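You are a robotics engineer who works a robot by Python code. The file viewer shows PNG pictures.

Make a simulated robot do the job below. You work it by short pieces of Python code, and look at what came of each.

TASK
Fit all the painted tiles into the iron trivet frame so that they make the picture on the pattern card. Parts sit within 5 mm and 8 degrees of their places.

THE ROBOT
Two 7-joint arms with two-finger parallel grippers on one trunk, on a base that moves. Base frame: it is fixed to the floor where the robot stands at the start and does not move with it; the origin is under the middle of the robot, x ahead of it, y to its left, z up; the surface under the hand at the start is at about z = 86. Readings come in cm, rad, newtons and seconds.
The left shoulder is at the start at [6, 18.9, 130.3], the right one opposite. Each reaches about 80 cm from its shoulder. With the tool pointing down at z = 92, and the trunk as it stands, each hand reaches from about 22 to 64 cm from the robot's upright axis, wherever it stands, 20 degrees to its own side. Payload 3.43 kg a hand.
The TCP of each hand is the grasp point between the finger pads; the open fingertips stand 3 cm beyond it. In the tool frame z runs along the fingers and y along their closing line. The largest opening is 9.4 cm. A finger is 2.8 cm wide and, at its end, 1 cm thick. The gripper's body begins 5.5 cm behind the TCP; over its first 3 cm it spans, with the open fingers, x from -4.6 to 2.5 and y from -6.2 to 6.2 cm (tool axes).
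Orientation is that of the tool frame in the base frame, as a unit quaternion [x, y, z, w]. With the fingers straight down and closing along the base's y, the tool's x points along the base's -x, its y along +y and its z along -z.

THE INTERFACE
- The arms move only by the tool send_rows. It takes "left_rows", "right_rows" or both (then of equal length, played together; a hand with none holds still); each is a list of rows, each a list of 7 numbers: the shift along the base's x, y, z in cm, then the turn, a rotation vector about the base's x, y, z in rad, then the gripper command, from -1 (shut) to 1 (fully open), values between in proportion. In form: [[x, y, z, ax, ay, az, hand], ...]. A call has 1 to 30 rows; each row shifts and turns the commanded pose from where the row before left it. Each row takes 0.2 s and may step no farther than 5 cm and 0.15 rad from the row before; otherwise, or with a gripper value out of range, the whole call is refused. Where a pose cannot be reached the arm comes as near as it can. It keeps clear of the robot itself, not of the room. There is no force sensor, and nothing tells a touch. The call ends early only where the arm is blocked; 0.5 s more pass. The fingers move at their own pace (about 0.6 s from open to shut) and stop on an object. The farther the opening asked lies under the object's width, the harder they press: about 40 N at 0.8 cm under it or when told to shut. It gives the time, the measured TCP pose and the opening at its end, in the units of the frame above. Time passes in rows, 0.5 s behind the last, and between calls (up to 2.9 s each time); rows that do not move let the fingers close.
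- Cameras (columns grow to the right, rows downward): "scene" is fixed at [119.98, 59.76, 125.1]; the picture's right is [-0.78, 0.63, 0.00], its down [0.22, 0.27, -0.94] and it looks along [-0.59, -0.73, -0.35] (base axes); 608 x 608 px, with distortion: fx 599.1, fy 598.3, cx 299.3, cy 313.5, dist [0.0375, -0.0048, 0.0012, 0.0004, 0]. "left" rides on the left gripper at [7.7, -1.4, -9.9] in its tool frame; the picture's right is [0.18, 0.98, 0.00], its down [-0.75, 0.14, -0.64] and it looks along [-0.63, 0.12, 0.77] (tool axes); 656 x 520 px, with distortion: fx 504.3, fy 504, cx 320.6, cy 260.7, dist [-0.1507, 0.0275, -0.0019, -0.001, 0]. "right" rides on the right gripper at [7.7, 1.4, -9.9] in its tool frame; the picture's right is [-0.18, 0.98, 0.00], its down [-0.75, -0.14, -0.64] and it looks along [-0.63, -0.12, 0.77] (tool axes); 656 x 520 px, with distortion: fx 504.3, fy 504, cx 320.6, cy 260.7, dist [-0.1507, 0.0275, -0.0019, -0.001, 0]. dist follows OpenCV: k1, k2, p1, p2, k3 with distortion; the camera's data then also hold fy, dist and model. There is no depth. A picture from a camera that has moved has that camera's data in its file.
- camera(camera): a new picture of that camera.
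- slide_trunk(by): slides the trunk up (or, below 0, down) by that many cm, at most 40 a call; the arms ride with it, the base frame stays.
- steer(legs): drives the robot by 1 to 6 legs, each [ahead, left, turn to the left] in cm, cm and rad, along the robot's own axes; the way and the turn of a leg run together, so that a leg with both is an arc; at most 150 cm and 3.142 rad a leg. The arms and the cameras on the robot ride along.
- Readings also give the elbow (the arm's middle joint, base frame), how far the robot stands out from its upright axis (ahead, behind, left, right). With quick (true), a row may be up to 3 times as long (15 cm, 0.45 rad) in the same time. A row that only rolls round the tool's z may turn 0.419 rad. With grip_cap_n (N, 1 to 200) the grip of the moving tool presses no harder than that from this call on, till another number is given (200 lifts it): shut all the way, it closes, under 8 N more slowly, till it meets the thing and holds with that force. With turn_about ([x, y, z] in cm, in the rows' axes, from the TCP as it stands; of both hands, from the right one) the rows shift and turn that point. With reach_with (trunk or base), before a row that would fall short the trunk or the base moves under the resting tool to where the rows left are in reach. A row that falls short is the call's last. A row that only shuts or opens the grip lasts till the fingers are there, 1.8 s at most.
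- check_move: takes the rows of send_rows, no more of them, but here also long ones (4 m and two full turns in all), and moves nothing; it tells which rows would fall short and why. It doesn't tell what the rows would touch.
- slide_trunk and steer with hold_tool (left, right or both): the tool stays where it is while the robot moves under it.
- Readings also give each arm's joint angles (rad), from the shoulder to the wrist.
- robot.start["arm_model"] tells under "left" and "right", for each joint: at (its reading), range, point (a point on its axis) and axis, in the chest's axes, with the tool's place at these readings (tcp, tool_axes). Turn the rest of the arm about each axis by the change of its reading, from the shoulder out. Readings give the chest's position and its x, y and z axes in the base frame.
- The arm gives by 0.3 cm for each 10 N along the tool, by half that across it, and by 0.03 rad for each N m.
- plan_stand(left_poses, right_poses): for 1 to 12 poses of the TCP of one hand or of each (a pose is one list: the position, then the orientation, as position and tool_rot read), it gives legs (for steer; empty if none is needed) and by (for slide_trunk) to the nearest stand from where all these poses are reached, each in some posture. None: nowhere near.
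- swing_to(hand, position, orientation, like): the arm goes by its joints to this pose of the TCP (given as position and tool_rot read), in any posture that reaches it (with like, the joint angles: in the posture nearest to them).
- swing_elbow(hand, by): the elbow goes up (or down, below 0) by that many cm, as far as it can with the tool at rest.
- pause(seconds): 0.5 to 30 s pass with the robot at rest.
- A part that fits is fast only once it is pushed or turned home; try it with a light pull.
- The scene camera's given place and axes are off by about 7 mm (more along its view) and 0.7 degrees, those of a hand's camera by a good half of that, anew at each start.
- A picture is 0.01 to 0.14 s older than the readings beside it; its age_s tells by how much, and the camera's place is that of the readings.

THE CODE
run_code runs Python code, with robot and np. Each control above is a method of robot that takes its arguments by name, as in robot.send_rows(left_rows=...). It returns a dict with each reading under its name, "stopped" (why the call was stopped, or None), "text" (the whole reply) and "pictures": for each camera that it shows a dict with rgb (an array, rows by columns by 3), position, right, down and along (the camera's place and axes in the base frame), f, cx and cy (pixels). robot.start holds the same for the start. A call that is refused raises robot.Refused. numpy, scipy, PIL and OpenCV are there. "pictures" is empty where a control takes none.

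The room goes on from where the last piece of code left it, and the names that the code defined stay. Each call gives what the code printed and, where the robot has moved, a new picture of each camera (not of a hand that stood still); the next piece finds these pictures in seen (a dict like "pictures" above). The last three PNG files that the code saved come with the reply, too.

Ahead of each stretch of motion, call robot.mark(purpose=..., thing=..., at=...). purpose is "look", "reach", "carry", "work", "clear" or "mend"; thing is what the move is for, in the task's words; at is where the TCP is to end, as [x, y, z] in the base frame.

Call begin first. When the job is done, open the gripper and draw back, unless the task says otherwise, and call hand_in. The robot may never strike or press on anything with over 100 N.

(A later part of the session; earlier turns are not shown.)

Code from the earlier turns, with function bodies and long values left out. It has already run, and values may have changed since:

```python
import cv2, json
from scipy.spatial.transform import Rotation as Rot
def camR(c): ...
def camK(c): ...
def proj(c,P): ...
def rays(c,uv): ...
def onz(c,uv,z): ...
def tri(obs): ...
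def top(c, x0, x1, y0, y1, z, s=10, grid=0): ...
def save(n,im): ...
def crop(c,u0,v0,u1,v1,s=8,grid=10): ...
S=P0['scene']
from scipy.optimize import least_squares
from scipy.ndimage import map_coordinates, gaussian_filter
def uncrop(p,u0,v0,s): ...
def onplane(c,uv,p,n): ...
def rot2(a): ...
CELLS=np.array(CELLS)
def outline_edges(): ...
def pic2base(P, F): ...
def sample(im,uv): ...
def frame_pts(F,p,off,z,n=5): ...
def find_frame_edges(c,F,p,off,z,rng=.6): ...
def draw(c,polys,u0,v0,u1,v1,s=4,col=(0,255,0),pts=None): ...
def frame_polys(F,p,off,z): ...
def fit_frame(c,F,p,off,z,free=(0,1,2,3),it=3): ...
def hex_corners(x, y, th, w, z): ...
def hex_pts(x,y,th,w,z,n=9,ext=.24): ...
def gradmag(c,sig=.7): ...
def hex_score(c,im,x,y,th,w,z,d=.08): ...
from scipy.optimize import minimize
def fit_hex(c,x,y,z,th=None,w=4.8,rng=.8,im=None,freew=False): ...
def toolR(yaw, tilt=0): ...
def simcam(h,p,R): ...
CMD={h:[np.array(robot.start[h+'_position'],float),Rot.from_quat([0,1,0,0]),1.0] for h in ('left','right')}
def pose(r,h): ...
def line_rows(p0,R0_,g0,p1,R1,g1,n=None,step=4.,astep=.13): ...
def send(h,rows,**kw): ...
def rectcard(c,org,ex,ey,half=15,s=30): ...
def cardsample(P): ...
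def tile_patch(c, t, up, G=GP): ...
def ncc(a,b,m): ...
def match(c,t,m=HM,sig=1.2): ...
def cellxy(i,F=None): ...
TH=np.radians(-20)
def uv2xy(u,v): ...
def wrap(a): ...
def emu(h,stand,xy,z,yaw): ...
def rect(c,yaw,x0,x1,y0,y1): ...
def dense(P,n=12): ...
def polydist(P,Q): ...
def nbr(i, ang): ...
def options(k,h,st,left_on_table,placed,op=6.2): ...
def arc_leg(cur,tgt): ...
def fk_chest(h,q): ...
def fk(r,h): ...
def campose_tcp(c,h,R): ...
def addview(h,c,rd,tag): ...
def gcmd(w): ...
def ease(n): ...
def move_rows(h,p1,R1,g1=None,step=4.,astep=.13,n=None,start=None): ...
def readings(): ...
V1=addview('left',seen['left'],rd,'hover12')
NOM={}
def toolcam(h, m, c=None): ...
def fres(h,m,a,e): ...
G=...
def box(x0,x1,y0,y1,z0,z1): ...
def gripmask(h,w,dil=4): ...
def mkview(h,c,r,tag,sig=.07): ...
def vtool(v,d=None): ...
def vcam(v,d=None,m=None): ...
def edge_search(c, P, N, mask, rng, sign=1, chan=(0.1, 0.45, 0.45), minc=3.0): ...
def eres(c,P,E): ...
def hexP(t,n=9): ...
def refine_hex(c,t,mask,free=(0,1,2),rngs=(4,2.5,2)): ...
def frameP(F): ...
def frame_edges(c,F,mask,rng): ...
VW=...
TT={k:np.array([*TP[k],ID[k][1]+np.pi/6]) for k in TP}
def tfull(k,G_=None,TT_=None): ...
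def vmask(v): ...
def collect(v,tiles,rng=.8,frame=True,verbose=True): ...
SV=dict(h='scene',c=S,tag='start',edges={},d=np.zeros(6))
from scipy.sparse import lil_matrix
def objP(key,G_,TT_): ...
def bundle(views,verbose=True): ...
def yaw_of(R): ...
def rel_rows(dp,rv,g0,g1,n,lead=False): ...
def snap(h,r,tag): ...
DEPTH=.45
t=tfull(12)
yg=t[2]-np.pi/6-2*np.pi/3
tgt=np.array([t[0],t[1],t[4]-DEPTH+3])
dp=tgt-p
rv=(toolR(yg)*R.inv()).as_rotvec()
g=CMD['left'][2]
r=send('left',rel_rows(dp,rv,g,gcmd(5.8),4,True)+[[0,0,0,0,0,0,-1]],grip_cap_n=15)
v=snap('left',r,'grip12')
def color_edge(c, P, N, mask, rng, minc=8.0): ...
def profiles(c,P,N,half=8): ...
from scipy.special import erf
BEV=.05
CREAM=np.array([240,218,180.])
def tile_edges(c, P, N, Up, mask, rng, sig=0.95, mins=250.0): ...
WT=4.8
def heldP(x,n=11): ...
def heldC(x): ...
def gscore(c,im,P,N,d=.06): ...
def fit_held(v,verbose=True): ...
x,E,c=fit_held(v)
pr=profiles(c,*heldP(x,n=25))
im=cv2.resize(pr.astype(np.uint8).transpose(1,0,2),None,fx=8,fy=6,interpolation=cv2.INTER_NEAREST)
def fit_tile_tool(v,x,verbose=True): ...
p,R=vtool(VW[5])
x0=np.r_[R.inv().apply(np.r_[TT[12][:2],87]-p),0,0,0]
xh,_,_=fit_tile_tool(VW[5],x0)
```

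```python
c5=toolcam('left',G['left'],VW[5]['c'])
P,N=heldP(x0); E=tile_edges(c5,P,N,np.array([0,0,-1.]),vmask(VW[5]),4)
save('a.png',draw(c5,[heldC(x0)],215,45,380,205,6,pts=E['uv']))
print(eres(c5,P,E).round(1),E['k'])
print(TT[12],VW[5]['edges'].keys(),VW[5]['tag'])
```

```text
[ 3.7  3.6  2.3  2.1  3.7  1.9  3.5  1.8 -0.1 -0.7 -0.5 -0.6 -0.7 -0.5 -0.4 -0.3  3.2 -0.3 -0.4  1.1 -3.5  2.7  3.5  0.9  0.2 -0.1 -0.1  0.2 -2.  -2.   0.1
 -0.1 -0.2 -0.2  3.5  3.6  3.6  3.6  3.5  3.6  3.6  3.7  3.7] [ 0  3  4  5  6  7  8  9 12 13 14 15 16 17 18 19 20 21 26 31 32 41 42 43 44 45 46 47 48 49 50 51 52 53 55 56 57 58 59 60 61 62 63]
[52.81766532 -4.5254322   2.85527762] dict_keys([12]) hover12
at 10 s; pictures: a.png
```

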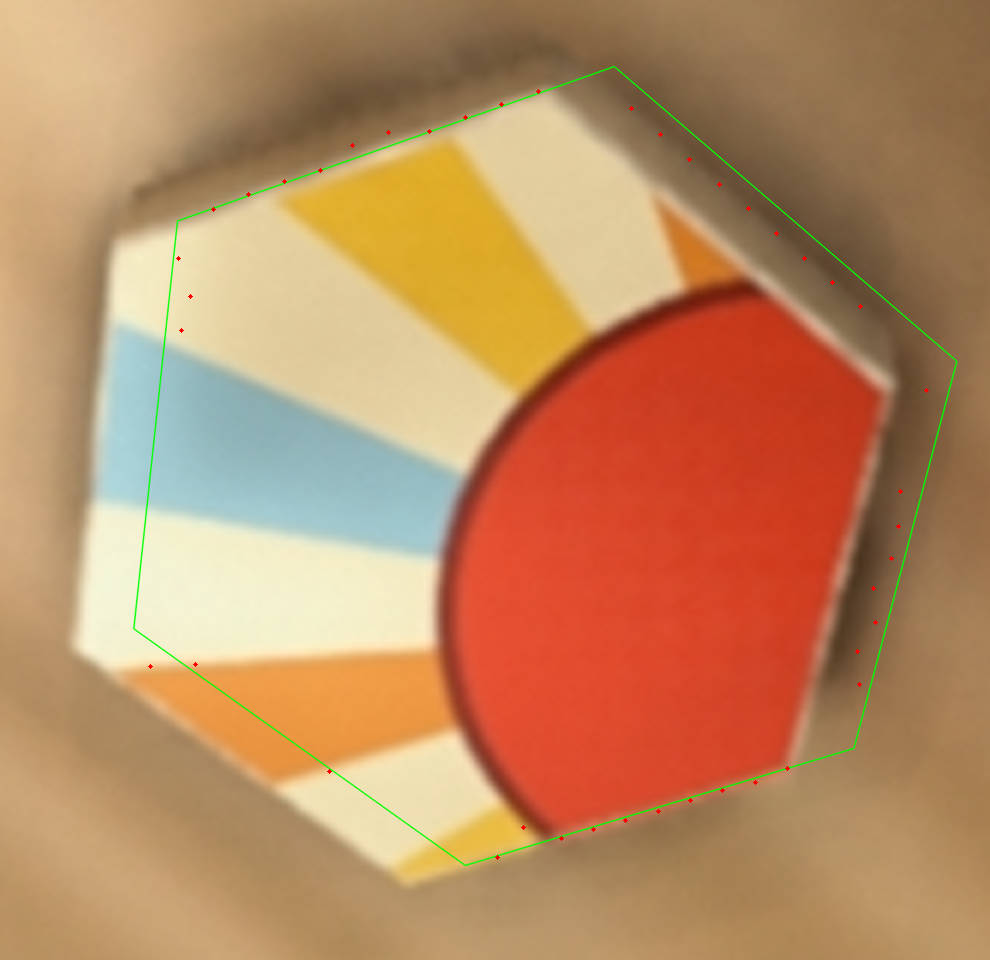

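```python
UP=np.array([0,0,1.])
def hexP(t,n=9): return hex_pts(t[0],t[1],t[2],t[3],t[4]-BEV,n=n,ext=.23)
def refine_hex(c,t,mask,free=(0,1,2),rngs=(3,2,1.5),pw=.3):
    t=np.array(t,float); free=list(free); t0=t.copy()
    for rng in rngs:
        P,N=hexP(t); E=tile_edges(c,P,N,UP,mask,rng)
        if E is None or len(E['k'])<8: return None,None,None
        def f(y):
            u=t.copy(); u[free]=y; return np.r_[eres(c,hexP(u)[0],E),(y-t0[free])*pw]
        s=least_squares(f,t[free],loss='soft_l1',f_scale=.3); t[free]=s.x
    return t,E,np.median(np.abs(eres(c,hexP(t)[0],E)))
from scipy.optimize._numdiff import approx_derivative, group_columns
def bundle(views,verbose=True,its=12):
    blocks=[('G',k,len(G[k])) for k in ('left','right','scene','fing','tile','frame','ptop')]
    keys=[]; [keys.append(k) for v in views for k in v['edges'] if k!='F' and k not in keys]
    blocks+=[('T',k,3) for k in keys]+[('V',i,6) for i,v in enumerate(views) if v['h']!='scene']
    off={};n=0
    for b in blocks: off[b[:2]]=slice(n,n+b[2]); n+=b[2]
    x0=np.concatenate([G[k] if a=='G' else TT[k] if a=='T' else views[k]['d'] for a,k,_ in blocks])
    def unpack(x):
        return {k:x[off['G',k]] for a,k,_ in blocks if a=='G'},{k:x[off['T',k]] for k in keys},{k:x[off['V',k]] for a,k,_ in blocks if a=='V'}
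    def parts(x):
        g,t,d=unpack(x); out=[]
        for h in ('left','right'):
            al=NOM[h][1]@g[h][:3]
            out.append((np.r_[fres(h,g[h],*g['fing'])/.6,al/[.25,.25,.6],g[h][3:]/.005],[('G',h),('G','fing')],0))
        out.append((np.r_[(camR(S)@g['scene'][:3])/[.5,.5,1.2],g['scene'][3:]/.01],[('G','scene')],0))
        out.append((np.r_[(g['fing']-[1.4,0])/[.2,.1],(g['frame'][5]-g['tile'][1]+.1)/.2,g['frame'][4]/.1,(g['ptop']-g['tile'][1]-.5)/.3],[('G','fing'),('G','frame'),('G','tile'),('G','ptop')],0))
        cache={}
        for i,v in enumerate(views):
            dep=[('G',v['h'])]
            if v['h']!='scene':
                dep.append(('V',i)); out.append((d[i]/([v['sig']]*3+[.0015]*3),[('V',i)],0))
            c=vcam(v,d.get(i),g[v['h']])
            for k,E in v['edges'].items():
                if k not in cache: cache[k]=objP(k,g,t)
                out.append((eres(c,cache[k],E),dep+([('G','frame')] if k=='F' else [('G','tile'),('G','ptop'),('T',k)]),.5 if k=='F' else .9))
        return out
    ps=parts(x0); m=sum(len(p[0]) for p in ps); Sp=lil_matrix((m,n),dtype=int); j=0
    for e,dep,_ in ps:
        for b in dep: Sp[j:j+len(e),off[b]]=1
        j+=len(e)
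    sg=np.concatenate([np.full(len(p[0]),p[2],float) for p in ps]); ise=sg>0
    Sp=Sp.tocsr(); grp=group_columns(Sp); f=lambda x:np.concatenate([p[0] for p in parts(x)]); x=x0.copy()
    for it in range(its):
        e=f(x); J=approx_derivative(f,x,method='2-point',abs_step=1e-5,f0=e,sparsity=(Sp,grp)).toarray()
        w=np.ones(m); sc=3. if it==0 else .4; w[ise]=1/sg[ise]**2/(1+(e[ise]/sc)**2)**.75
        Hs=(J.T*w)@J+1e-6*np.eye(n); dx=-np.linalg.solve(Hs,J.T@(w*e)); x+=dx
        if it>1 and np.abs(dx).max()<3e-3: break
    g,t,d=unpack(x); sd=np.sqrt(np.diag(np.linalg.inv(Hs)))
    for k in g:
        G[k]=g[k].copy()
        if verbose: print(k,G[k].round(4),'+-',sd[off['G',k]].round(4))
    for k in t: TT[k]=t[k].copy()
    for i in d: views[i]['d']=d[i].copy()
    if verbose: e=f(x); print('edge mad',np.median(np.abs(e[ise])).round(3),'prior chi2',(e[~ise]**2).sum().round(1),(~ise).sum(),'it',it)
bundle([SV]+VW[:6],verbose=False)
for vv in [SV]+VW[:6]:
    c=vcam(vv)
    for k in list(vv['edges']):
        if k=='F': continue
        t2,E,e=refine_hex(c,tfull(k),vmask(vv),rngs=(2,1.5)); vv['edges'][k]=E
bundle([SV]+VW[:6])
for vv in VW[:6]: print(vv['h'],vv['tag'],vv['d'].round(3),{k:float(np.median(np.abs(eres(vcam(vv),objP(k,G,TT),E))).round(2)) for k,E in vv['edges'].items()})
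for k in sorted(TT): print(k,TT[k].round(2),np.degrees(TT[k][2]-np.pi/6).round(1))
p,R=vtool(VW[5]); x0=np.r_[R.inv().apply(np.r_[TT[12][:2],G['tile'][1]]-p),0,0,0]; print(x0); xh,_,_=fit_tile_tool(VW[5],x0); x,E,c=fit_held(VW[6])
print('moved (base axes) by pictures',R.apply(xh[:3])-vtool(VW[6])[1].apply(x[:3]),'commanded',dp)
```

```text
left [ 0.1057  0.1534  0.2236 -0.0029  0.0014 -0.0042] +- [0.0611 0.0311 0.0853 0.0017 0.0017 0.0013]
right [-0.7583  0.1262  0.716   0.0022  0.0018  0.0039] +- [0.051  0.0357 0.0775 0.0019 0.0022 0.0016]
scene [-0.4495 -0.7981 -0.3619  0.0058  0.0089  0.0001] +- [0.3439 0.319  0.1861 0.0017 0.0017 0.0024]
fing [1.3607 0.0852] +- [0.0107 0.0281]
tile [ 4.8092 87.109 ] +- [0.0165 0.1377]
frame [ 68.0332 -22.1259  -0.3482   4.8834   0.0072  87.2076] +- [0.1398 0.0722 0.0016 0.0182 0.0227 0.1429]
ptop [87.609] +- [0.3301]
edge mad 0.141 prior chi2 21.0 83 it 4
left start [-0.     0.021  0.002  0.    -0.     0.   ] {13: 0.33, 15: 0.11, 12: 0.09}
right start [-0.002 -0.046 -0.04  -0.    -0.    -0.001] {13: 0.27, 15: 0.09, 16: 0.11, 17: 0.23, 18: 0.22, 14: 0.16, 'F': 0.06}
left card [ 0.012  0.008  0.008  0.    -0.     0.   ] {11: 0.23, 'F': 0.04}
left A [ 0.004  0.081 -0.084 -0.     0.001  0.   ] {2: 0.25, 3: 0.23, 4: 0.25, 7: 0.25, 8: 0.28, 10: 0.11}
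right A [-0.055 -0.01   0.049  0.     0.    -0.   ] {18: 0.1, 'F': 0.06}
left hover12 [ 0.001  0.007  0.039  0.    -0.    -0.   ] {12: 0.1}
1 [102.63  10.34   2.67] 122.9
2 [100.26  -0.63   2.5 ] 113.1
3 [97.94 -9.97  1.93] 80.6
4 [ 93.95 -18.26  -0.79] -75.4
5 [ 87.75 -31.24   0.89] 20.8
6 [88.99 14.49  0.71] 10.7
7 [88.99 -0.29  0.27] -14.6
8 [80.53 -6.01  0.4 ] -6.9
9 [81.43 21.2   2.13] 92.3
10 [77.7   5.67  2.14] 92.8
11 [72.15 -1.3   3.14] 149.9
12 [53.09 -4.82  2.85] 133.1
13 [44.74 -2.61  1.79] 72.4
14 [ 45.1  -11.58   0.13] -22.6
15 [ 40.67 -18.53   3.24] 155.5
16 [ 39.23 -24.74  -0.02] -31.1
17 [ 38.43 -35.42   2.21] 96.6
18 [ 50.26 -36.94  -1.96] -142.1
19 [ 23.58 -54.15   3.38] 163.6
[-0.53220102 -0.64656216  7.94686475  0.          0.          0.        ]
tile in tool [-0.52  -0.648  7.92   0.007  0.003 -0.001] [(11, -0.0), (11, 0.04), (11, 0.09), (11, -0.02), (11, 0.04), (11, 0.07)]
held [-0.169  0.007  2.423  0.004 -0.002 -0.001] [(7, -0.1), (11, 0.08), (11, -0.07), (10, 0.01), (11, -0.06), (11, 0.18)] mad 0.19
moved (base axes) by pictures [ 0.48862254 -0.53813738 -5.49852377] commanded [ 0.40772688 -0.18153972 -5.4808068 ]
at 10 s; pictures: none, as the robot has not moved
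```

```python
Sc=vcam(SV); ZT=G['tile'][1]-1.05
b_=onz(Sc,[(323,377),(444,501),(596,461)],ZT+.2); print(b_.round(1))
c1,_=tri([(Sc,(357,180)),(vcam(VW[2]),(114,305)),(vcam(VW[3]),(506,181))]); print(c1,_)
c2,_=tri([(Sc,(513,225)),(vcam(VW[2]),(392,387))]); print(c2,_)
c0,_=tri([(vcam(VW[0]),(281,199.5)),(vcam(VW[5]),(598,143))]); print(c0,_)
c3=onz(vcam(VW[2]),[(488,119)],ZT+.2)[0]; print(c3)
def xy2uv(p): return rot2(-TH)@np.array(p)[:2]
print([xy2uv(p).round(1) for p in (c0,c1,c2,c3,*b_)])
sup=[onz(Sc,[(348,392)],ZT+.2)[0],onz(Sc,[(419,466)],ZT+.2)[0]]; n_=np.cross(c1-c0,c3-c0); n_/=np.linalg.norm(n_)
supt=[onplane(Sc,[(399,234)],c0,n_)[0],onplane(Sc,[(490,271)],c0,n_)[0]]; print([(xy2uv(p).round(1),p[2].round(1)) for p in sup+supt])
print('table far edge',[xy2uv(p).round(1) for p in onz(Sc,[(58,252),(30,420),(2,575)],ZT)],[xy2uv(p).round(1) for p in onz(vcam(VW[3]),[(20,133),(250,190),(440,236)],ZT)])
print('table front edge',[xy2uv(p).round(1) for p in onz(Sc,[(307,237),(375,286)],ZT)],[xy2uv(p).round(1) for p in onz(vcam(VW[0]),[(60,17),(292,130),(440,212)],ZT)])
save('a.png',crop(VW[3]['c'],0,60,656,330,2,20)); save('b.png',crop(S,0,0,200,608,2,20))
```

```text
[[67.9  1.2 86.3]
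 [76.5 29.4 86.3]
 [57.5 35.3 86.3]]
[ 63.85318203   2.10090478 114.04941401] [np.float64(0.15487737077872196), np.float64(0.14400293733098565), np.float64(0.0432725647934211)]
[ 72.98060186  30.90505875 114.03215596] [np.float64(0.10508684408579927), np.float64(0.10508684408579792)]
[48.51523321  7.04762496 86.27909474] [np.float64(0.07835355245297486), np.float64(0.07835355245296624)]
[57.40381537 35.57734593 86.25895099]
[array([43.2, 23.2]), array([59.3, 23.8]), array([58., 54.]), array([41.8, 53.1]), array([63.4, 24.3]), array([61.8, 53.8]), array([42. , 52.8])]
[(array([61.8, 29.6]), np.float64(86.3)), (array([61.2, 47.8]), np.float64(86.3)), (array([55.3, 28.9]), np.float64(107.6)), (array([54.5, 47. ]), np.float64(107.7))]
table far edge [array([101.2, -61.8]), array([102. ,  23.8]), array([102.3,  50.2])] [array([102.8, -14.2]), array([102.8,  17.6]), array([102. ,  47.7])]
table front edge [array([ 35.7, -60. ]), array([ 37.2, -13. ])] [array([36.5, -2.1]), array([36. , 20.5]), array([36.1, 38.6])]
at 10 s; pictures: a.png, b.png
```

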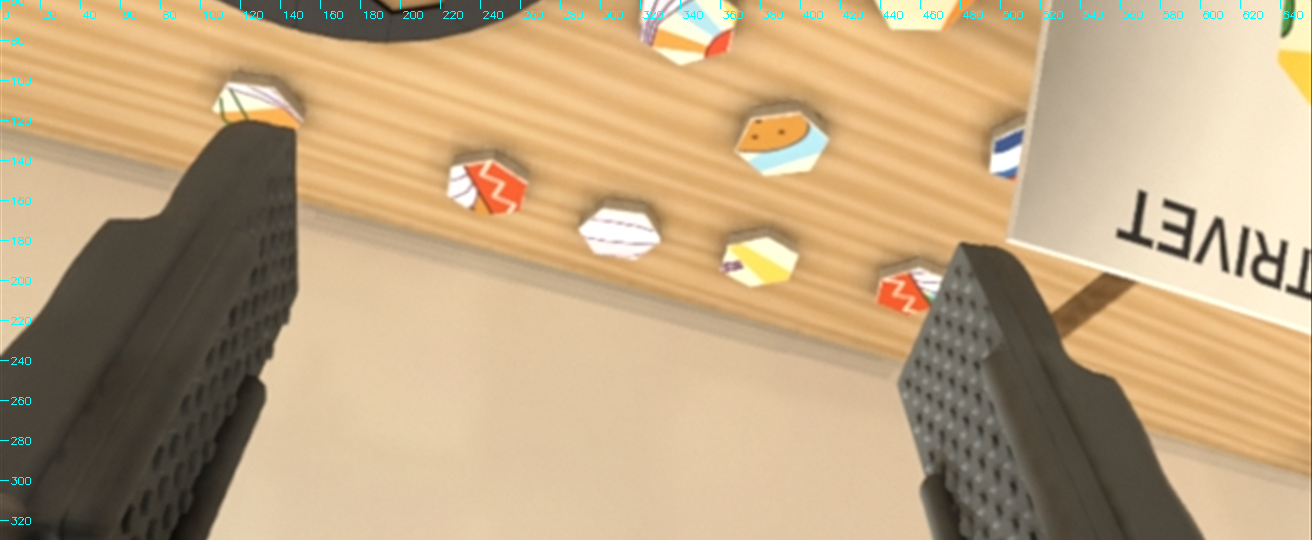

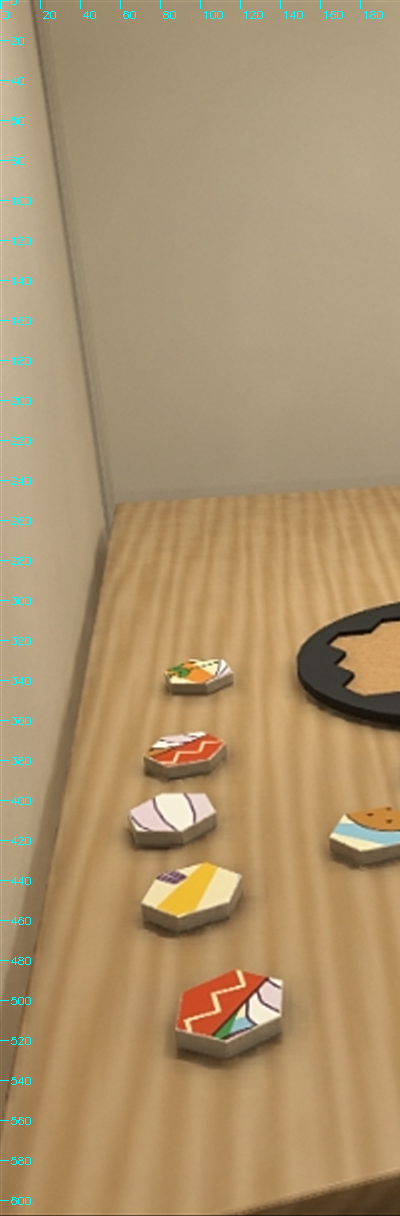

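```python
from scipy.spatial import cKDTree
def quad(a,b,c,d,n=35): s=np.linspace(0,1,n); return np.array([(a*(1-u)+b*u)*(1-w)+(d*(1-u)+c*u)*w for u in s for w in s])
EAS=np.vstack([quad(c0,c3,c2,c1)]+[quad(sup[i],np.r_[uv2xy(43,xy2uv(sup[i])[1]),86.2],supt[i],supt[i],22) for i in (0,1)])
KD=cKDTree(EAS)
def handspheres(h):
    s=[(8.5,(-1.5 if h=='left' else 1.5),-11,3.0),(5,0,-13,1.5),(0,0,-13,4),(0,0,-17,4.5),(0,0,-20.5,6),(0,0,-25,5.5),(0,0,-30,5)]
    s+=[(x,y,z,.5) for x in (-4.3,-1,2.2) for y in (-5.9,-3,0,3,5.9) for z in (-6,-8,-10.5)]
    s+=[(x,y,z,.5) for x in (-1,1) for y in (-4.3,4.3) for z in (2.5,0,-3)]+[(x,0,3,.5) for x in (-2.5,2.5)]
    return np.array(s)
def path_clear(h,rows,start=None):
    p,R,_=start or CMD[h]; p=p.copy(); sp=handspheres(h); ce=cw=99
    for w in rows:
        for _ in range(2):
            p=p+np.array(w[:3])/2; R=Rot.from_rotvec(np.array(w[3:6])/2)*R; Q=R.apply(sp[:,:3])+p
            ce=min(ce,(KD.query(Q)[0]-sp[:,3]).min()); cw=min(cw,(102.5-Q[:,:2]@[np.cos(TH),np.sin(TH)]-sp[:,3]).min())
    return round(float(ce),1),round(float(cw),1)
def smooth(t): t=np.clip(t,0,1); return t*t*(3-2*t)
def trap(t,a=.2):
    t=np.clip(t,0,1); v=1/(1-a); return np.where(t<a,v*t*t/(2*a),np.where(t>1-a,1-v*(1-t)**2/(2*a),v*(t-a/2)))
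def arch_rows(h,dp,dyaw,lift,g1=None,via=(0,0),tilt=(0,0,0),nup=2,ndown=2,rotwin=(0,1),poswin=(0,1),vmax=4.2):
    # up by lift, across (with the turn), then down to dp[2]; one flowing path
    g0=CMD[h][2]; g1=g0 if g1 is None else g1; dp=np.array(dp,float)
    nm=int(np.ceil(max(np.linalg.norm(dp[:2])/vmax/(poswin[1]-poswin[0])*1.25+np.linalg.norm(via)/3,abs(dyaw)/.146/(rotwin[1]-rotwin[0])*1.14,3)))
    n=nm+2; i=np.arange(n+1); t=(i-1)/nm
    s=trap((t-poswin[0])/(poswin[1]-poswin[0])); a=trap((t-rotwin[0])/(rotwin[1]-rotwin[0]),.12)
    xy=s[:,None]*dp[:2]+np.sin(np.pi*s)[:,None]*np.array(via)
    nup=max(nup,int(np.ceil(abs(lift)/2.6))); ndown=max(ndown,int(np.ceil(abs(dp[2]-lift)/2.))+1)
    z=lift*np.sin(np.clip(i/nup,0,1)*np.pi/2)+(dp[2]-lift)*smooth((i-(n-ndown))/ndown)
    gg=g0+(g1-g0)*np.clip((i-1)/(n-1)*1.5,0,1)
    return [[*(xy[k+1]-xy[k]),z[k+1]-z[k],*(np.array(tilt)/n+[0,0,dyaw*(a[k+1]-a[k])]),gg[k+1]] for k in range(n)]
def fl(rows): return [[float(x) for x in w] for w in rows]
def cellpose(i):
    F=G['frame']; return pic2base(CELLS[i]*F[3],F[:3])
v=VW[6]; p,R=vtool(v); x=v['held']; j=-2
yp=G['frame'][2]+j*np.pi/3; Rp=toolR(yp); off=Rp.apply(x[:3])
tgt=np.r_[cellpose(3),G['frame'][5]+.65+1.2]-off; dyaw=yp-yaw_of(R); print(tgt,np.degrees(dyaw))
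rows=arch_rows('left',tgt-p,dyaw,4.5,via=(-.5,-1.5)); print(len(rows),path_clear('left',rows),np.abs(np.array(rows)).max(0)); chk=robot.check_move(left_rows=fl(rows))['text']; print(chk)
assert chk.startswith('every')
robot.mark(purpose='carry',thing='tile with the sun, lower half',at=[float(a) for a in tgt])
r=send('left',rows); print(r['text']); v=snap('left',r,'over3'); x,E,c=fit_held(v)
save('a.png',crop(v['c'],0,0,656,410,2,0))
```

```text
[ 74.63312527 -16.56900696  91.48039604] -153.51685068038705
23 (2.0, 19.7) [1.37293515 0.95437451 3.18198052 0.         0.         0.1449878  1.        ]
every row is in reach
left t 16.3 stopped None pos [ 74.75 -16.52  91.47] err [-0.2   0.04 -0.02] rot err [-0.     0.     0.001] w 4.74 pics []
time: 16.3
left_position: [74.75, -16.52, 91.47]
left_tool_rot: [0.94, 0.342, 0.0, -0.001]
left_gripper_width: 4.74
left_joint angles: [-0.258, 1.389, 0.098, 0.988, -0.005, 0.663, -1.824]
left_elbow: [58.77, -5.19, 131.32]
right_position: [44.23, -36.32, 114.6]
right_tool_rot: [0.178, 0.984, 0.001, 0.0]
right_gripper_width: 9.39
right_joint angles: [0.164, 0.159, 0.367, 2.173, 0.0, 0.443, -0.164]
right_elbow: [31.22, -28.64, 158.18]
left joints allow a turn about the tool's z of: [1.047, -4.712]
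trunk travel left (down, up): [-87.5, 11.5]
robot x, y, heading: [20.65, -2.39, -0.355]
stands out: [61.1, 25.8, 26.8, 29.7]
chest position: [20.78, -2.6, 130.61]
chest axes: [[0.9369, -0.3495, -0.002], [0.3495, 0.9369, 0.0006], [0.0017, -0.0012, 1.0]]
held [-0.255  0.059  2.526  0.001  0.004  0.02 ] [(11, 0.09), (11, 0.08), (11, -0.04), (8, 0.09), (2, 0.22), (8, -0.06)] mad 0.18
at 16 s; pictures: scene, left, a.png
```

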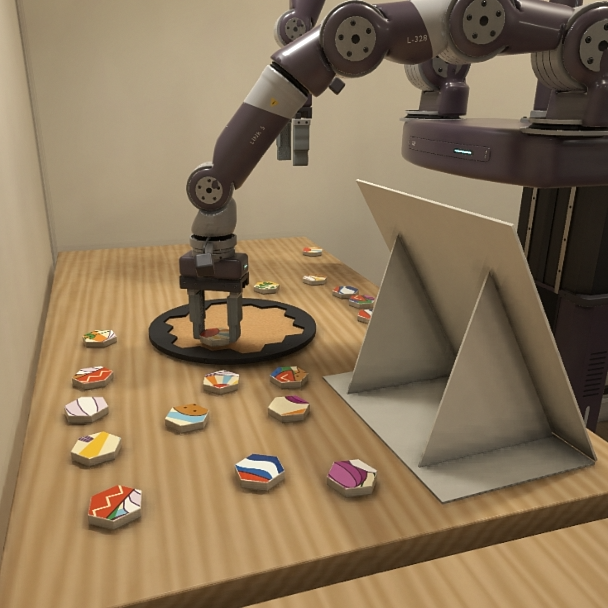

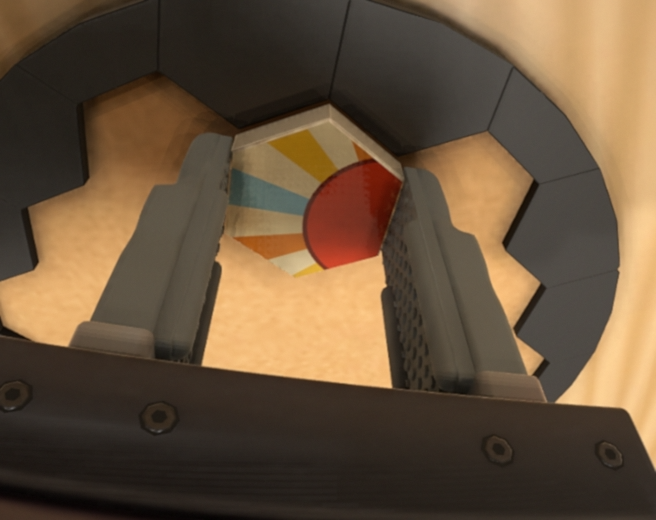

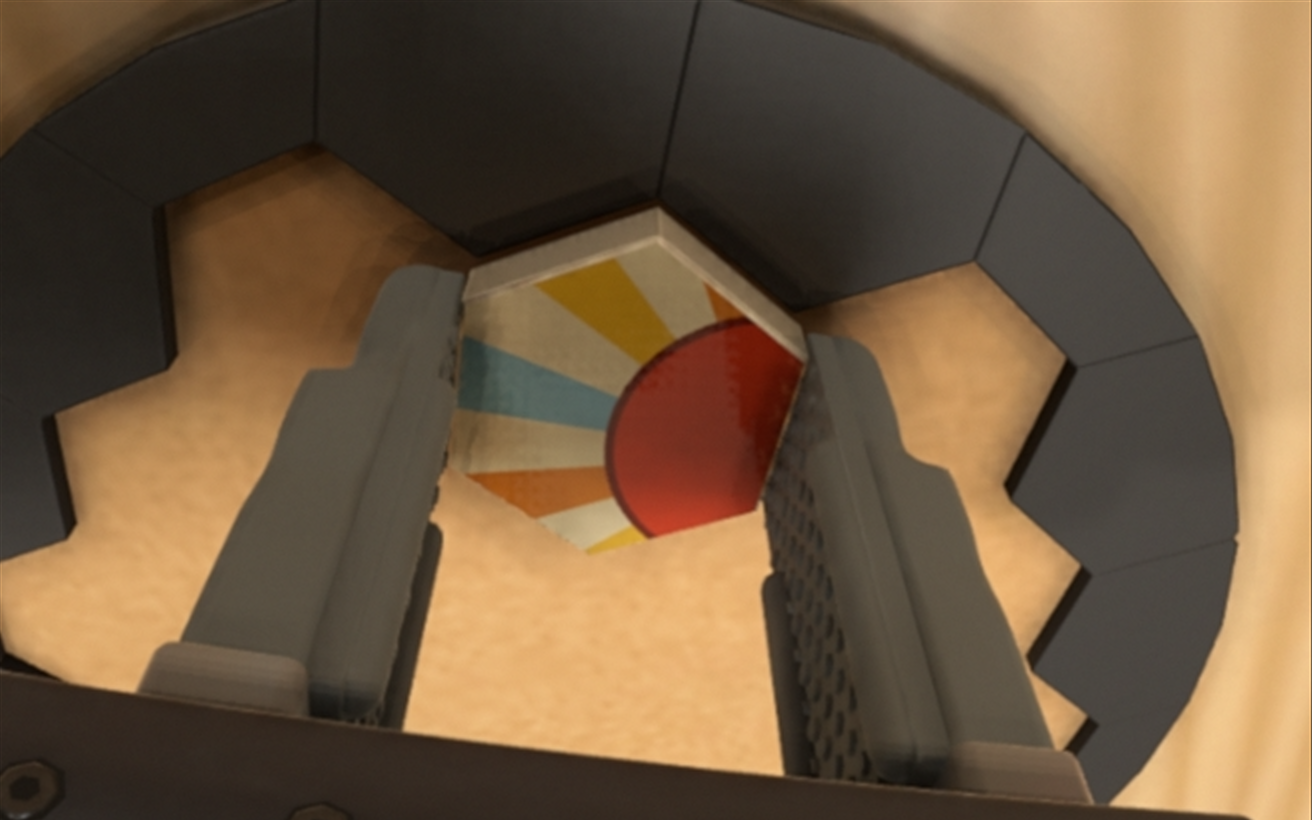

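```python
if len(G['frame'])==6: G['frame']=np.r_[G['frame'],G['frame'][5]-.4]
def frameP(F):
    P,N=frame_pts(F[:3],F[3],F[4],F[5],n=7)[:2]; Q=P.copy(); Q[:,2]=F[6]; return np.vstack([P,Q]),np.vstack([N,N])
def frame_edges(c,F,mask,rng):
    P,N=frameP(F); n=len(P)//2; vv=c['position']-P; s=np.sum(vv[:,:2]*N[:,:2],1)/np.linalg.norm(vv,axis=1)
    use=np.where(np.r_[s[:n]>.02,s[n:]<-.06])[0]
    E=edge_search(c,P[use],N[use],mask,rng,chan=(.7,.3,0),minc=8)
    if E is None: return None
    E['k']=use[E['k']]
    a=sample(c['rgb'].astype(float),E['uv']-3*E['n']); b=sample(c['rgb'].astype(float),E['uv']+3*E['n'])
    ok=(a[:,0]>1.35*a[:,2])&(a[:,0]>b[:,0]*1.5)&(b[:,0]<125)&(a[:,0]>70)
    E={q:w[ok] for q,w in E.items()}
    return E if len(E['k']) else None
def hullmask(m,c,P,dil=3):
    uv=proj(c,P)
    if (uv[:,0]<-5e3).any(): return m
    t=np.zeros_like(m); cv2.fillConvexPoly(t,cv2.convexHull(np.round(uv).astype(np.int32)),1)
    if dil>0: t=cv2.dilate(t,np.ones((2*dil+1,2*dil+1),np.uint8))
    return m|t
def vmask(v):
    if v['h']=='scene': return None
    m=gripmask(v['h'],v['w'])
    if v.get('held') is not None:
        C=heldC(v['held']); m=hullmask(m,toolcam(v['h'],G[v['h']]),np.vstack([C,C+[0,0,1.05]]),4)
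    return m
def slip(v0,v1):
    # shift (px) of the painted pattern between two pictures of the same held tile
    c=toolcam(v0['h'],G[v0['h']]); C=heldC(v0['held']); ctr=C.mean(0); m=hullmask(np.zeros((520,656),np.uint8),c,ctr+(C-ctr)*.88,0)>0
    def feat(im):
        l=np.log(gaussian_filter(im.astype(float),(1,1,0))+15); return np.concatenate(np.gradient(l,axis=(0,1)),-1)
    a=feat(v0['c']['rgb']); b=feat(v1['c']['rgb']); ys,xs=np.nonzero(m); ys=ys[::2]; xs=xs[::2]; A_=a[ys,xs]
    def cost(s): B=sample(b,np.c_[xs+s[0],ys+s[1]]); return -(A_*B).sum()/np.sqrt((A_*A_).sum()*(B*B).sum())
    s0=min(((i,j) for i in range(-4,5,2) for j in range(-8,9,2)),key=cost)
    q=minimize(cost,s0,method='Nelder-Mead',options=dict(initial_simplex=np.array(s0)+np.array([[0,0],[.7,0],[0,.7]]),xatol=.02)); return q.x.round(2),round(-q.fun,2)
print('slip',slip(VW[6],VW[7]))
VW[7]['held']=VW[6]['held'].copy()
def localize_frame(v,rngs=(12,5,2)):
    m=vmask(v)
    for rg in rngs:
        E=frame_edges(vcam(v),G['frame'],m,rg)
        if E is None: return None
        P=frameP(G['frame'])[0]
        s=least_squares(lambda d:np.r_[eres(vcam(v,d),P,E),d/([.15]*3+[.003]*3)*.4],v['d'],loss='soft_l1',f_scale=.5); v['d']=s.x
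    v['edges']['F']=E; print(v['tag'],'d',v['d'].round(3),len(E['k']),'mad',np.median(np.abs(eres(vcam(v),P,E))).round(2)); return E
for vv in (VW[1],VW[2],VW[4],VW[7]): localize_frame(vv)
E=frame_edges(vcam(SV),G['frame'],None,2); SV['edges']['F']=E
bundle([SV]+VW[:6]+[VW[7]])
v=VW[7]; c=vcam(v); F=G['frame']
print(v['d'].round(3),eres(c,frameP(F)[0],v['edges']['F']).round(1))
save('a.png',draw(c,frame_polys(F[:3],F[3],F[4],F[5]),0,0,656,410,2,pts=v['edges']['F']['uv']))
```

```text
slip (array([-0.17, -0.23]), np.float64(0.92))
start d [-0.056 -0.059 -0.084  0.    -0.002 -0.   ] 130 mad 0.06
card d [-0.076  0.011  0.015  0.    -0.002  0.001] 63 mad 0.05
A d [-0.096 -0.014  0.078 -0.    -0.001 -0.   ] 49 mad 0.05
over3 d [ 0.027  0.1   -0.063 -0.002  0.002  0.002] 52 mad 0.12
left [ 0.1199  0.1671  0.228  -0.002   0.0004 -0.0039] +- [0.0484 0.025  0.0628 0.0012 0.0015 0.0012]
right [-0.7572  0.1332  0.7118  0.0024  0.0018  0.0046] +- [0.0445 0.0292 0.0595 0.0016 0.0018 0.0014]
scene [-0.2731 -0.6803 -0.3204  0.0049  0.0098 -0.0007] +- [0.2208 0.1937 0.1541 0.0011 0.001  0.0019]
fing [1.3614 0.0861] +- [0.0091 0.0217]
tile [ 4.8092 87.1495] +- [0.0116 0.0793]
frame [ 68.0036 -22.1606  -0.3491   4.8843   0.0008  87.2693  86.8225] +- [0.0508 0.0476 0.0013 0.01   0.0157 0.0733 0.0793]
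ptop [87.6495] +- [0.3103]
edge mad 0.124 prior chi2 23.4 89 it 4
[-0.013  0.027 -0.05   0.     0.001  0.   ] [ 0.1  0.  -0.  -0.1  0.   0.1  0.   0.2  0.1  0.   0.2  0.1  0.   0.1 -0.1 -0.2 -0.1 -0.1 -0.1 -0.1  0.3 -0.1 -0.  -0.  -0.1 -0.1 -0.   0.1 -0.1 -0.1 -0.
 -0.1  0.  -0.   0.1 -0.1  0.   0.1  0.  -0.1 -0.1 -0.  -0.  -0.1 -0.   0.1 -0.1  0.1  0.1 -0.   0.1 -0. ]
at 16 s; pictures: a.png
```

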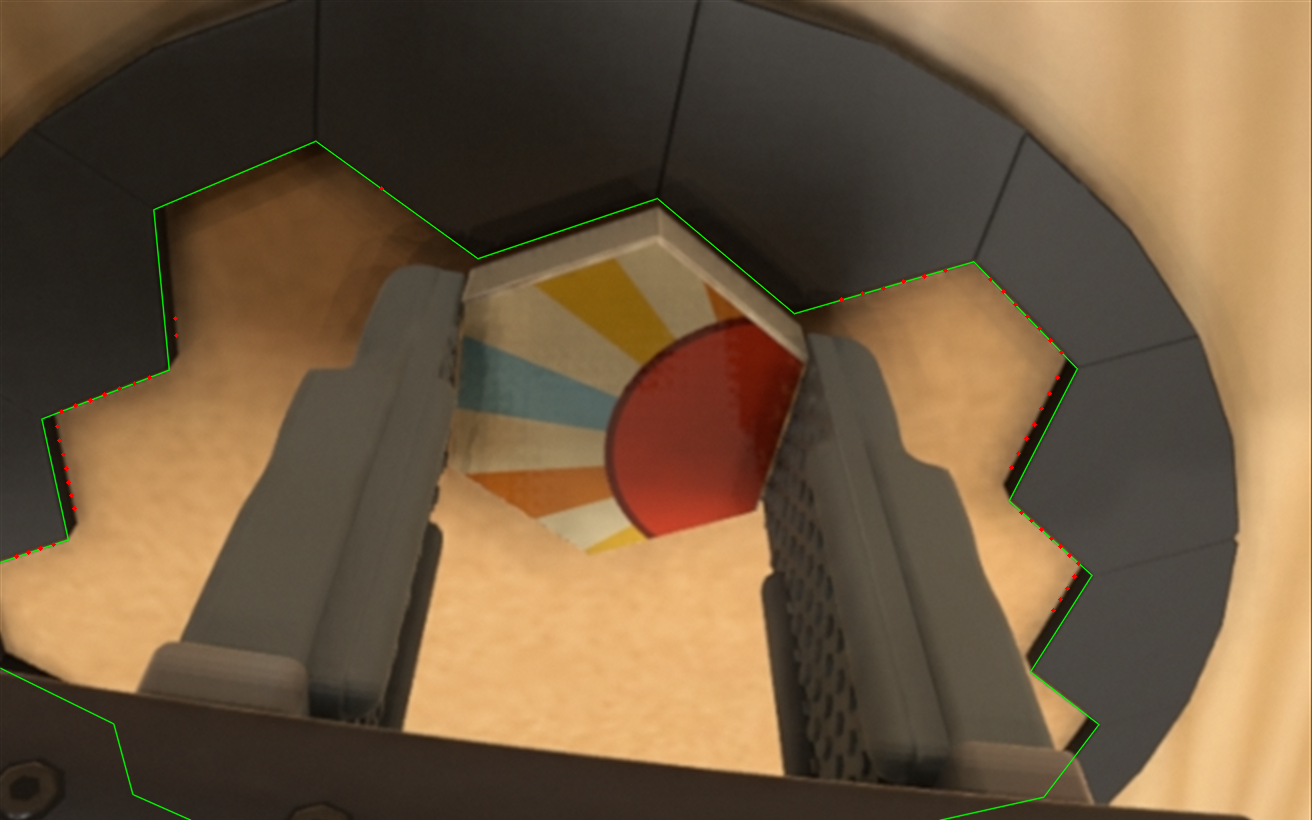

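```python
x,E,c=fit_held(VW[6]); VW[7]['held']=x.copy(); ct=toolcam('left',G['left'],VW[7]['c'])
P,N=heldP(x); sel=np.arange(44,66)
for th_ in (.9,1.0,1.1,1.2):
    Q=P[sel]+[0,0,th_-BEV]; E=edge_search(ct,Q,N[sel],None,3,minc=4); print(th_,eres(ct,Q,E).round(1))
C=heldC(x)
o=draw(ct,[C,C+[0,0,1.0-BEV]],215,85,420,200,6); save('a.png',np.vstack([np.clip(o*1.5,0,255),np.clip(crop(ct,215,85,420,200,6,0)*1.5,0,255)]).astype(np.uint8))
def held_world(v):
    p,R=vtool(v); x=v['held']; Rw=R*Rot.from_rotvec([x[5],x[4],x[3]])
    return p+R.apply(x[:3]),Rw
q,Rw=held_world(v); print(q,cellpose(3),np.degrees(yaw_of(Rw)),np.degrees(G['frame'][2]-2*np.pi/3),Rw.apply([0,0,1]))
for vv in VW[5:]:
    cm=vv.get('cmd') or V1['cmd']; print(vv['tag'],'fk-cmd',(vv['pf']-cm[0]).round(2),'est-cmd',(vtool(vv)[0]-cm[0]).round(2),(vv['Rf']*cm[1].inv()).as_rotvec().round(4))
```

```text
held [-0.167  0.007  2.421  0.004 -0.003  0.   ] [(7, -0.09), (11, 0.09), (11, -0.07), (10, 0.01), (11, -0.06), (11, 0.17)] mad 0.19
0.9 [-1.9 -1.9 -1.9 -2.  -1.9 -2.  -2.1 -2.  -2.1 -2.1 -2.1 -1.5 -1.5 -1.5 -1.7 -1.7 -1.6 -1.6 -1.7 -1.6 -1.9 -1.7]
1.0 [-0.6 -0.6 -0.6 -0.6 -0.6 -0.6 -0.7 -0.7 -0.7 -0.7 -0.7 -0.5 -0.5 -0.6 -0.6 -0.6 -0.6 -0.7 -0.6 -0.7 -0.8 -0.7]
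1.1 [0.7 0.7 0.7 0.7 0.7 0.7 0.6 0.7 0.6 0.6 0.6 0.6 0.6 0.5 0.4 0.4 0.4 0.4 0.4 0.3 0.2 0.3]
1.2 [2.  2.  2.  2.  2.  2.  2.  2.  2.  2.  1.9 1.6 1.6 1.5 1.5 1.5 1.4 1.4 1.4 1.3 1.2 1.2]
[ 74.63043085 -16.54709946  89.08770941] [ 74.48439791 -16.72299316] -140.19769371833644 -140.002065815542 [-0.00081592 -0.00047912 -0.99999955]
hover12 fk-cmd [-0.33  0.22  0.  ] est-cmd [-0.36  0.15  0.08] [ 0.0019 -0.0008  0.0021]
grip12 fk-cmd [-0.3   0.04  0.  ] est-cmd [-0.32 -0.01 -0.01] [ 0.0018 -0.0055  0.0019]
over3 fk-cmd [-0.18  0.15  0.23] est-cmd [-0.2   0.12  0.01] [-0.001  -0.0041  0.0014]
at 16 s; pictures: a.png
```

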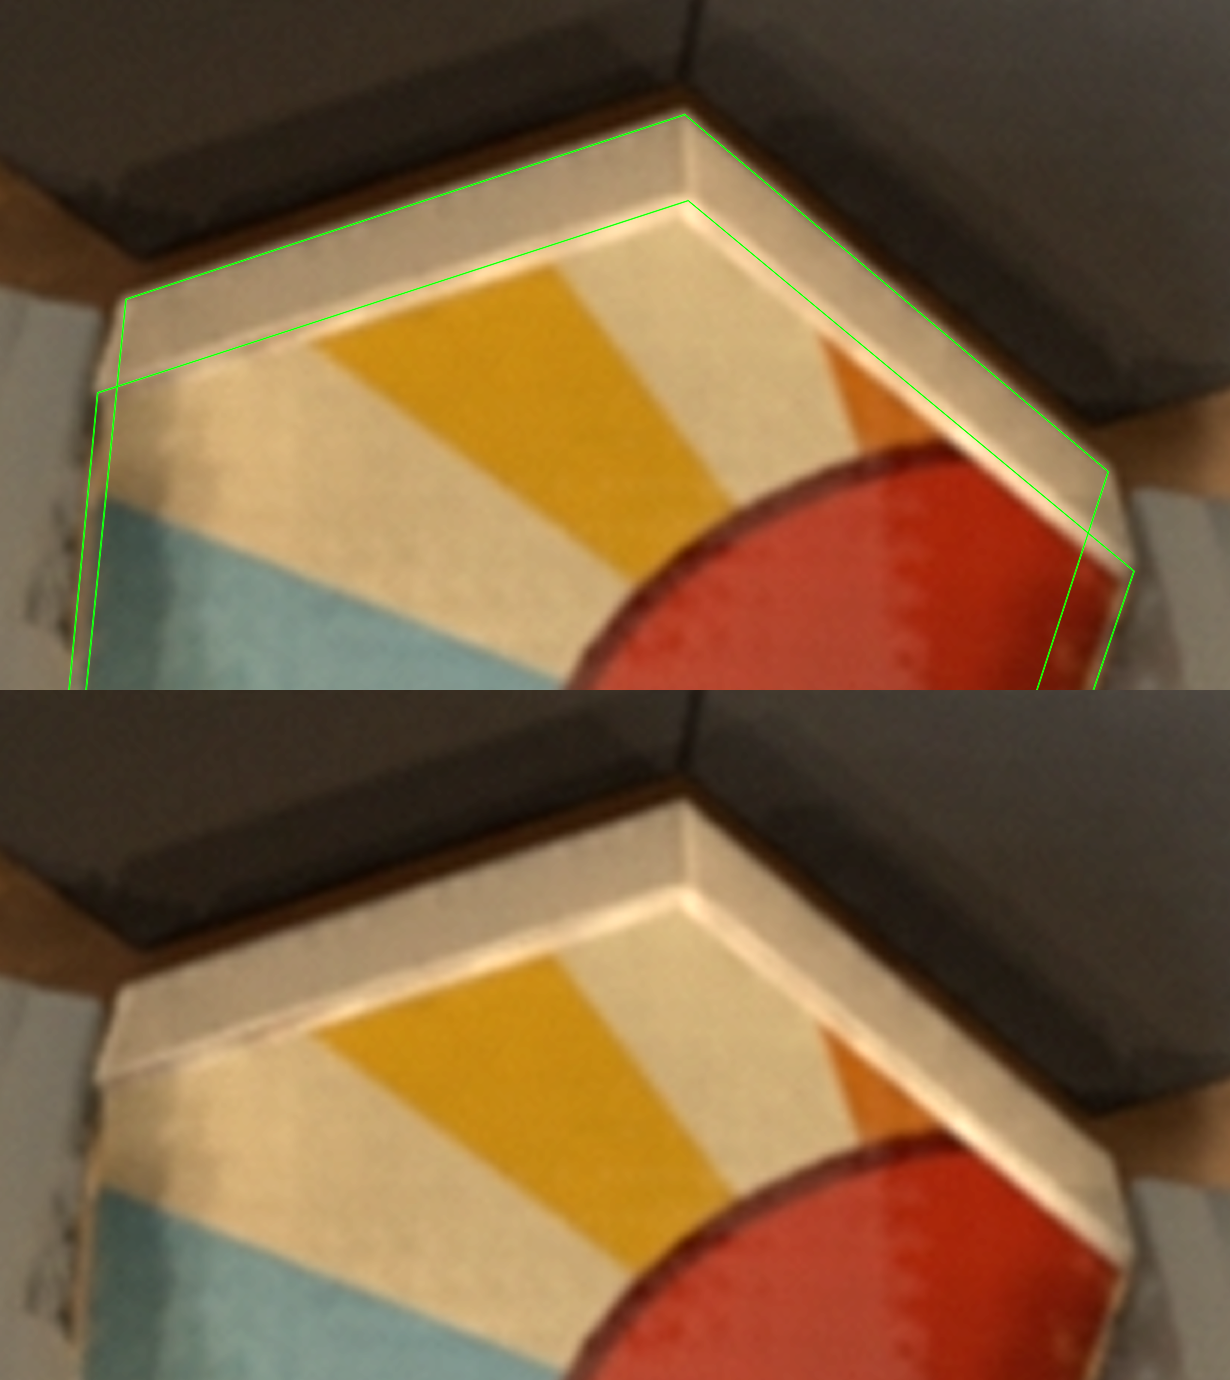

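```python
THK=1.04; G['ptop']=np.array([G['frame'][6]+THK])
def status(v,i,j):
    q,Rw=held_world(v); e=q[:2]-cellpose(i); ey=wrap(yaw_of(Rw)-G['frame'][2]-j*np.pi/3); F=G['frame']
    ep=np.array([e@[np.sin(F[2]),-np.cos(F[2])],e@[np.cos(F[2]),np.sin(F[2])]])
    print(f'  tile-cell xy {e.round(3)} (right,up {ep.round(3)}) yaw {np.degrees(ey):.2f} above seat {q[2]-G["ptop"][0]:.3f} tilt {Rw.apply([0,0,1])[:2].round(4)}')
    return e,ey,q[2]-G['ptop'][0]
v=VW[7]; e,ey,hz=status(v,3,-2)
inw=G['frame'][:2]-cellpose(3); inw/=np.linalg.norm(inw)
d=np.r_[-e+inw*.11,-(hz-.06)]; g=CMD['left'][2]
rows=[[d[0]*.7,d[1]*.7,d[2]*.2,0,0,-ey,g],[d[0]*.3,d[1]*.3,d[2]*.3,0,0,0,g],[0,0,d[2]*.3,0,0,0,g],[0,0,d[2]*.2,0,0,0,g]]
robot.mark(purpose='carry',thing='tile with the sun, lower half',at=[float(a) for a in vtool(v)[0]+d])
r=send('left',rows); v2=snap('left',r,'low3'); v2['held']=v['held'].copy(); print('slip',slip(VW[6],v2)); localize_frame(v2); status(v2,3,-2)
print('commanded',d.round(3),'moved',(held_world(v2)[0]-held_world(v)[0]).round(3),'fk',(v2['pf']-v['pf']).round(3)); print(r['left_joint angles'],r['chest position'])
```

```text
tile-cell xy [0.146 0.176] (right,up [-0.215  0.077]) yaw -0.20 above seat 1.225 tilt [-0.0008 -0.0005]
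left t 17.4 stopped None pos [ 74.5  -16.71  90.34] err [-0.22  0.09  0.01] rot err [-0.     0.    -0.003] w 4.74 pics []
slip (array([-0.16, -0.23]), np.float64(0.92))
low3 d [ 0.043  0.044 -0.025 -0.002  0.001  0.001] 54 mad 0.06
  tile-cell xy [-0.095 -0.029] (right,up [ 0.06  -0.079]) yaw -0.18 above seat 0.144 tilt [-0.0025 -0.001 ]
commanded [-0.23  -0.247 -1.165] moved [-0.241 -0.205 -1.082] fk [-0.332 -0.195 -1.132]
[-0.265, 1.422, 0.096, 0.963, -0.005, 0.66, -1.817] [20.79, -2.6, 130.61]
at 17 s; pictures: scene, left
```

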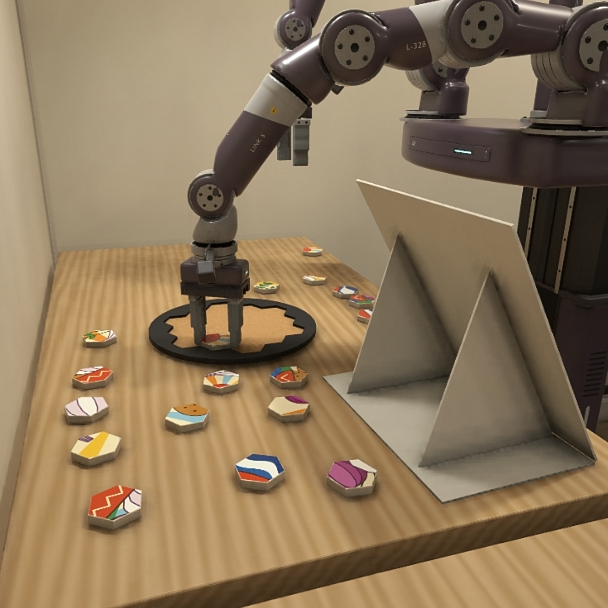

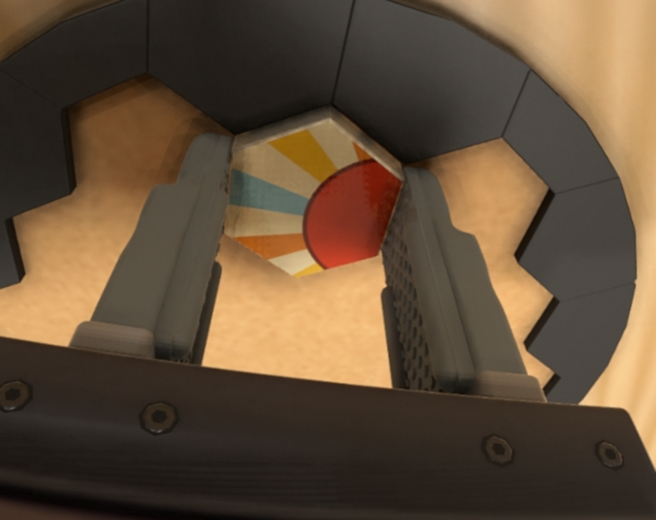

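```python
v=v2; e,ey,hz=status(v,3,-2); d=np.r_[-e-inw*.04,-(hz-.0)]
robot.mark(purpose='carry',thing='tile with the sun, lower half',at=[float(a) for a in vtool(v)[0]+d])
r=send('left',[[d[0],d[1],d[2]*.4,0,0,-ey,g],[0,0,d[2]*.6,0,0,0,g]]); v2=snap('left',r,'seat3'); v2['held']=v['held'].copy(); print('slip',slip(VW[6],v2)); localize_frame(v2); status(v2,3,-2)
print('commanded',d.round(3),'moved',(held_world(v2)[0]-held_world(v)[0]).round(3),'fk',(v2['pf']-v['pf']).round(3)); print(r['left_joint angles'],r['chest position'])
save('a.png',np.clip(crop(v2['c'],190,80,450,290,4,0)*1.4,0,255).astype(np.uint8))
```

```text
tile-cell xy [-0.095 -0.029] (right,up [ 0.06  -0.079]) yaw -0.18 above seat 0.144 tilt [-0.0025 -0.001 ]
left t 17.9 stopped None pos [ 74.59 -16.64  90.35] err [-0.26  0.11  0.16] rot err [-0.001 -0.002 -0.006] w 4.74 pics []
slip (array([-0.16, -0.22]), np.float64(0.91))
seat3 d [ 0.034 -0.017 -0.022 -0.001  0.001 -0.001] 49 mad 0.06
  tile-cell xy [-0.031  0.005] (right,up [ 0.006 -0.03 ]) yaw -0.19 above seat 0.097 tilt [-0.0021 -0.0019]
commanded [ 0.126  0.055 -0.144] moved [ 0.064  0.034 -0.046] fk [ 0.058  0.085 -0.096]
[-0.262, 1.426, 0.096, 0.958, -0.002, 0.661, -1.82] [20.76, -2.59, 130.61]
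at 18 s; pictures: scene, a.png
```

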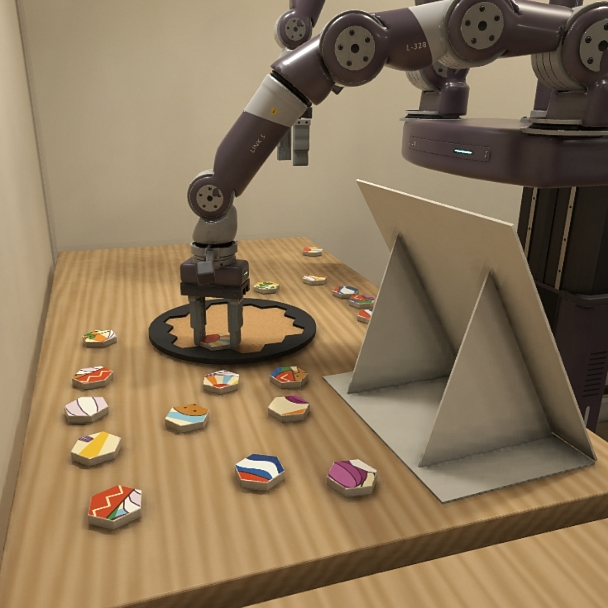

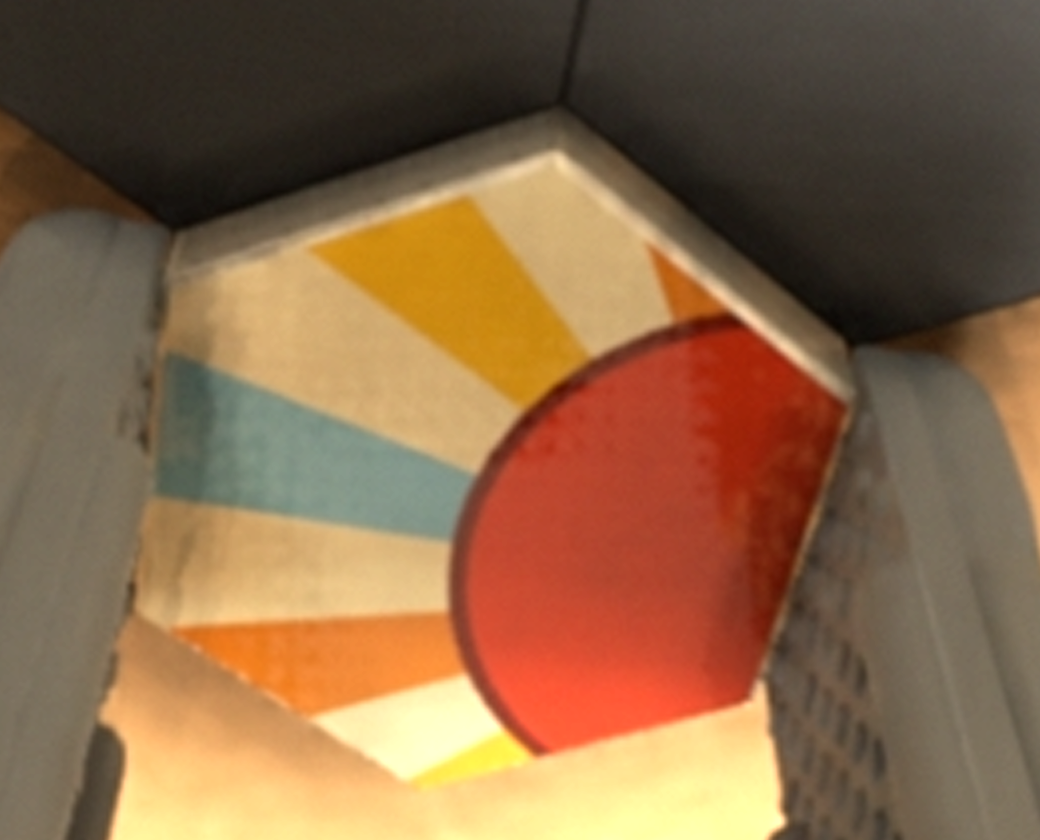

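```python
v=v2; q,Rw=held_world(v); TT[('p',3)]=np.r_[q[:2],G['frame'][2]+np.pi/6]
go=gcmd(5.5)
robot.mark(purpose='clear',thing='tile with the sun, lower half',at=[float(a) for a in vtool(v)[0]+[0,0,6]])
r=send('left',[[0,0,0,0,0,0,go],[0,0,.7,0,0,0,go],[0,0,2.3,0,0,0,gcmd(6.4)],[0,0,3,0,0,0,gcmd(6.4)]])
v=snap('left',r,'after3'); localize_frame(v)
c=vcam(v); t,E,e=refine_hex(c,np.r_[TT[('p',3)],WT,G['ptop'][0]+.05],vmask(v),free=(0,1,2,4),rngs=(5,2,1.5)); print(t,t[:2]-cellpose(3),np.degrees(t[2]-G['frame'][2]-np.pi/6),e,len(E['k']))
F=G['frame']; save('a.png',draw(c,frame_polys(F[:3],F[3],F[4],F[5])+[hex_corners(*t[:4],t[4]-BEV)],100,0,556,300,3,pts=E['uv']))
```

```text
left t 19.3 stopped None pos [ 74.79 -16.72  96.44] err [-0.06  0.03  0.25] rot err [-0.  0.  0.] w 6.43 pics []
after3 d [-0.017 -0.003 -0.009 -0.001  0.001 -0.001] 71 mad 0.07
[ 74.50389292 -16.68228798   0.18056259   4.8         87.99392852] [0.01949501 0.04070518] 0.3475400793084125 0.20355097439976666 53
at 19 s; pictures: scene, left, a.png
```

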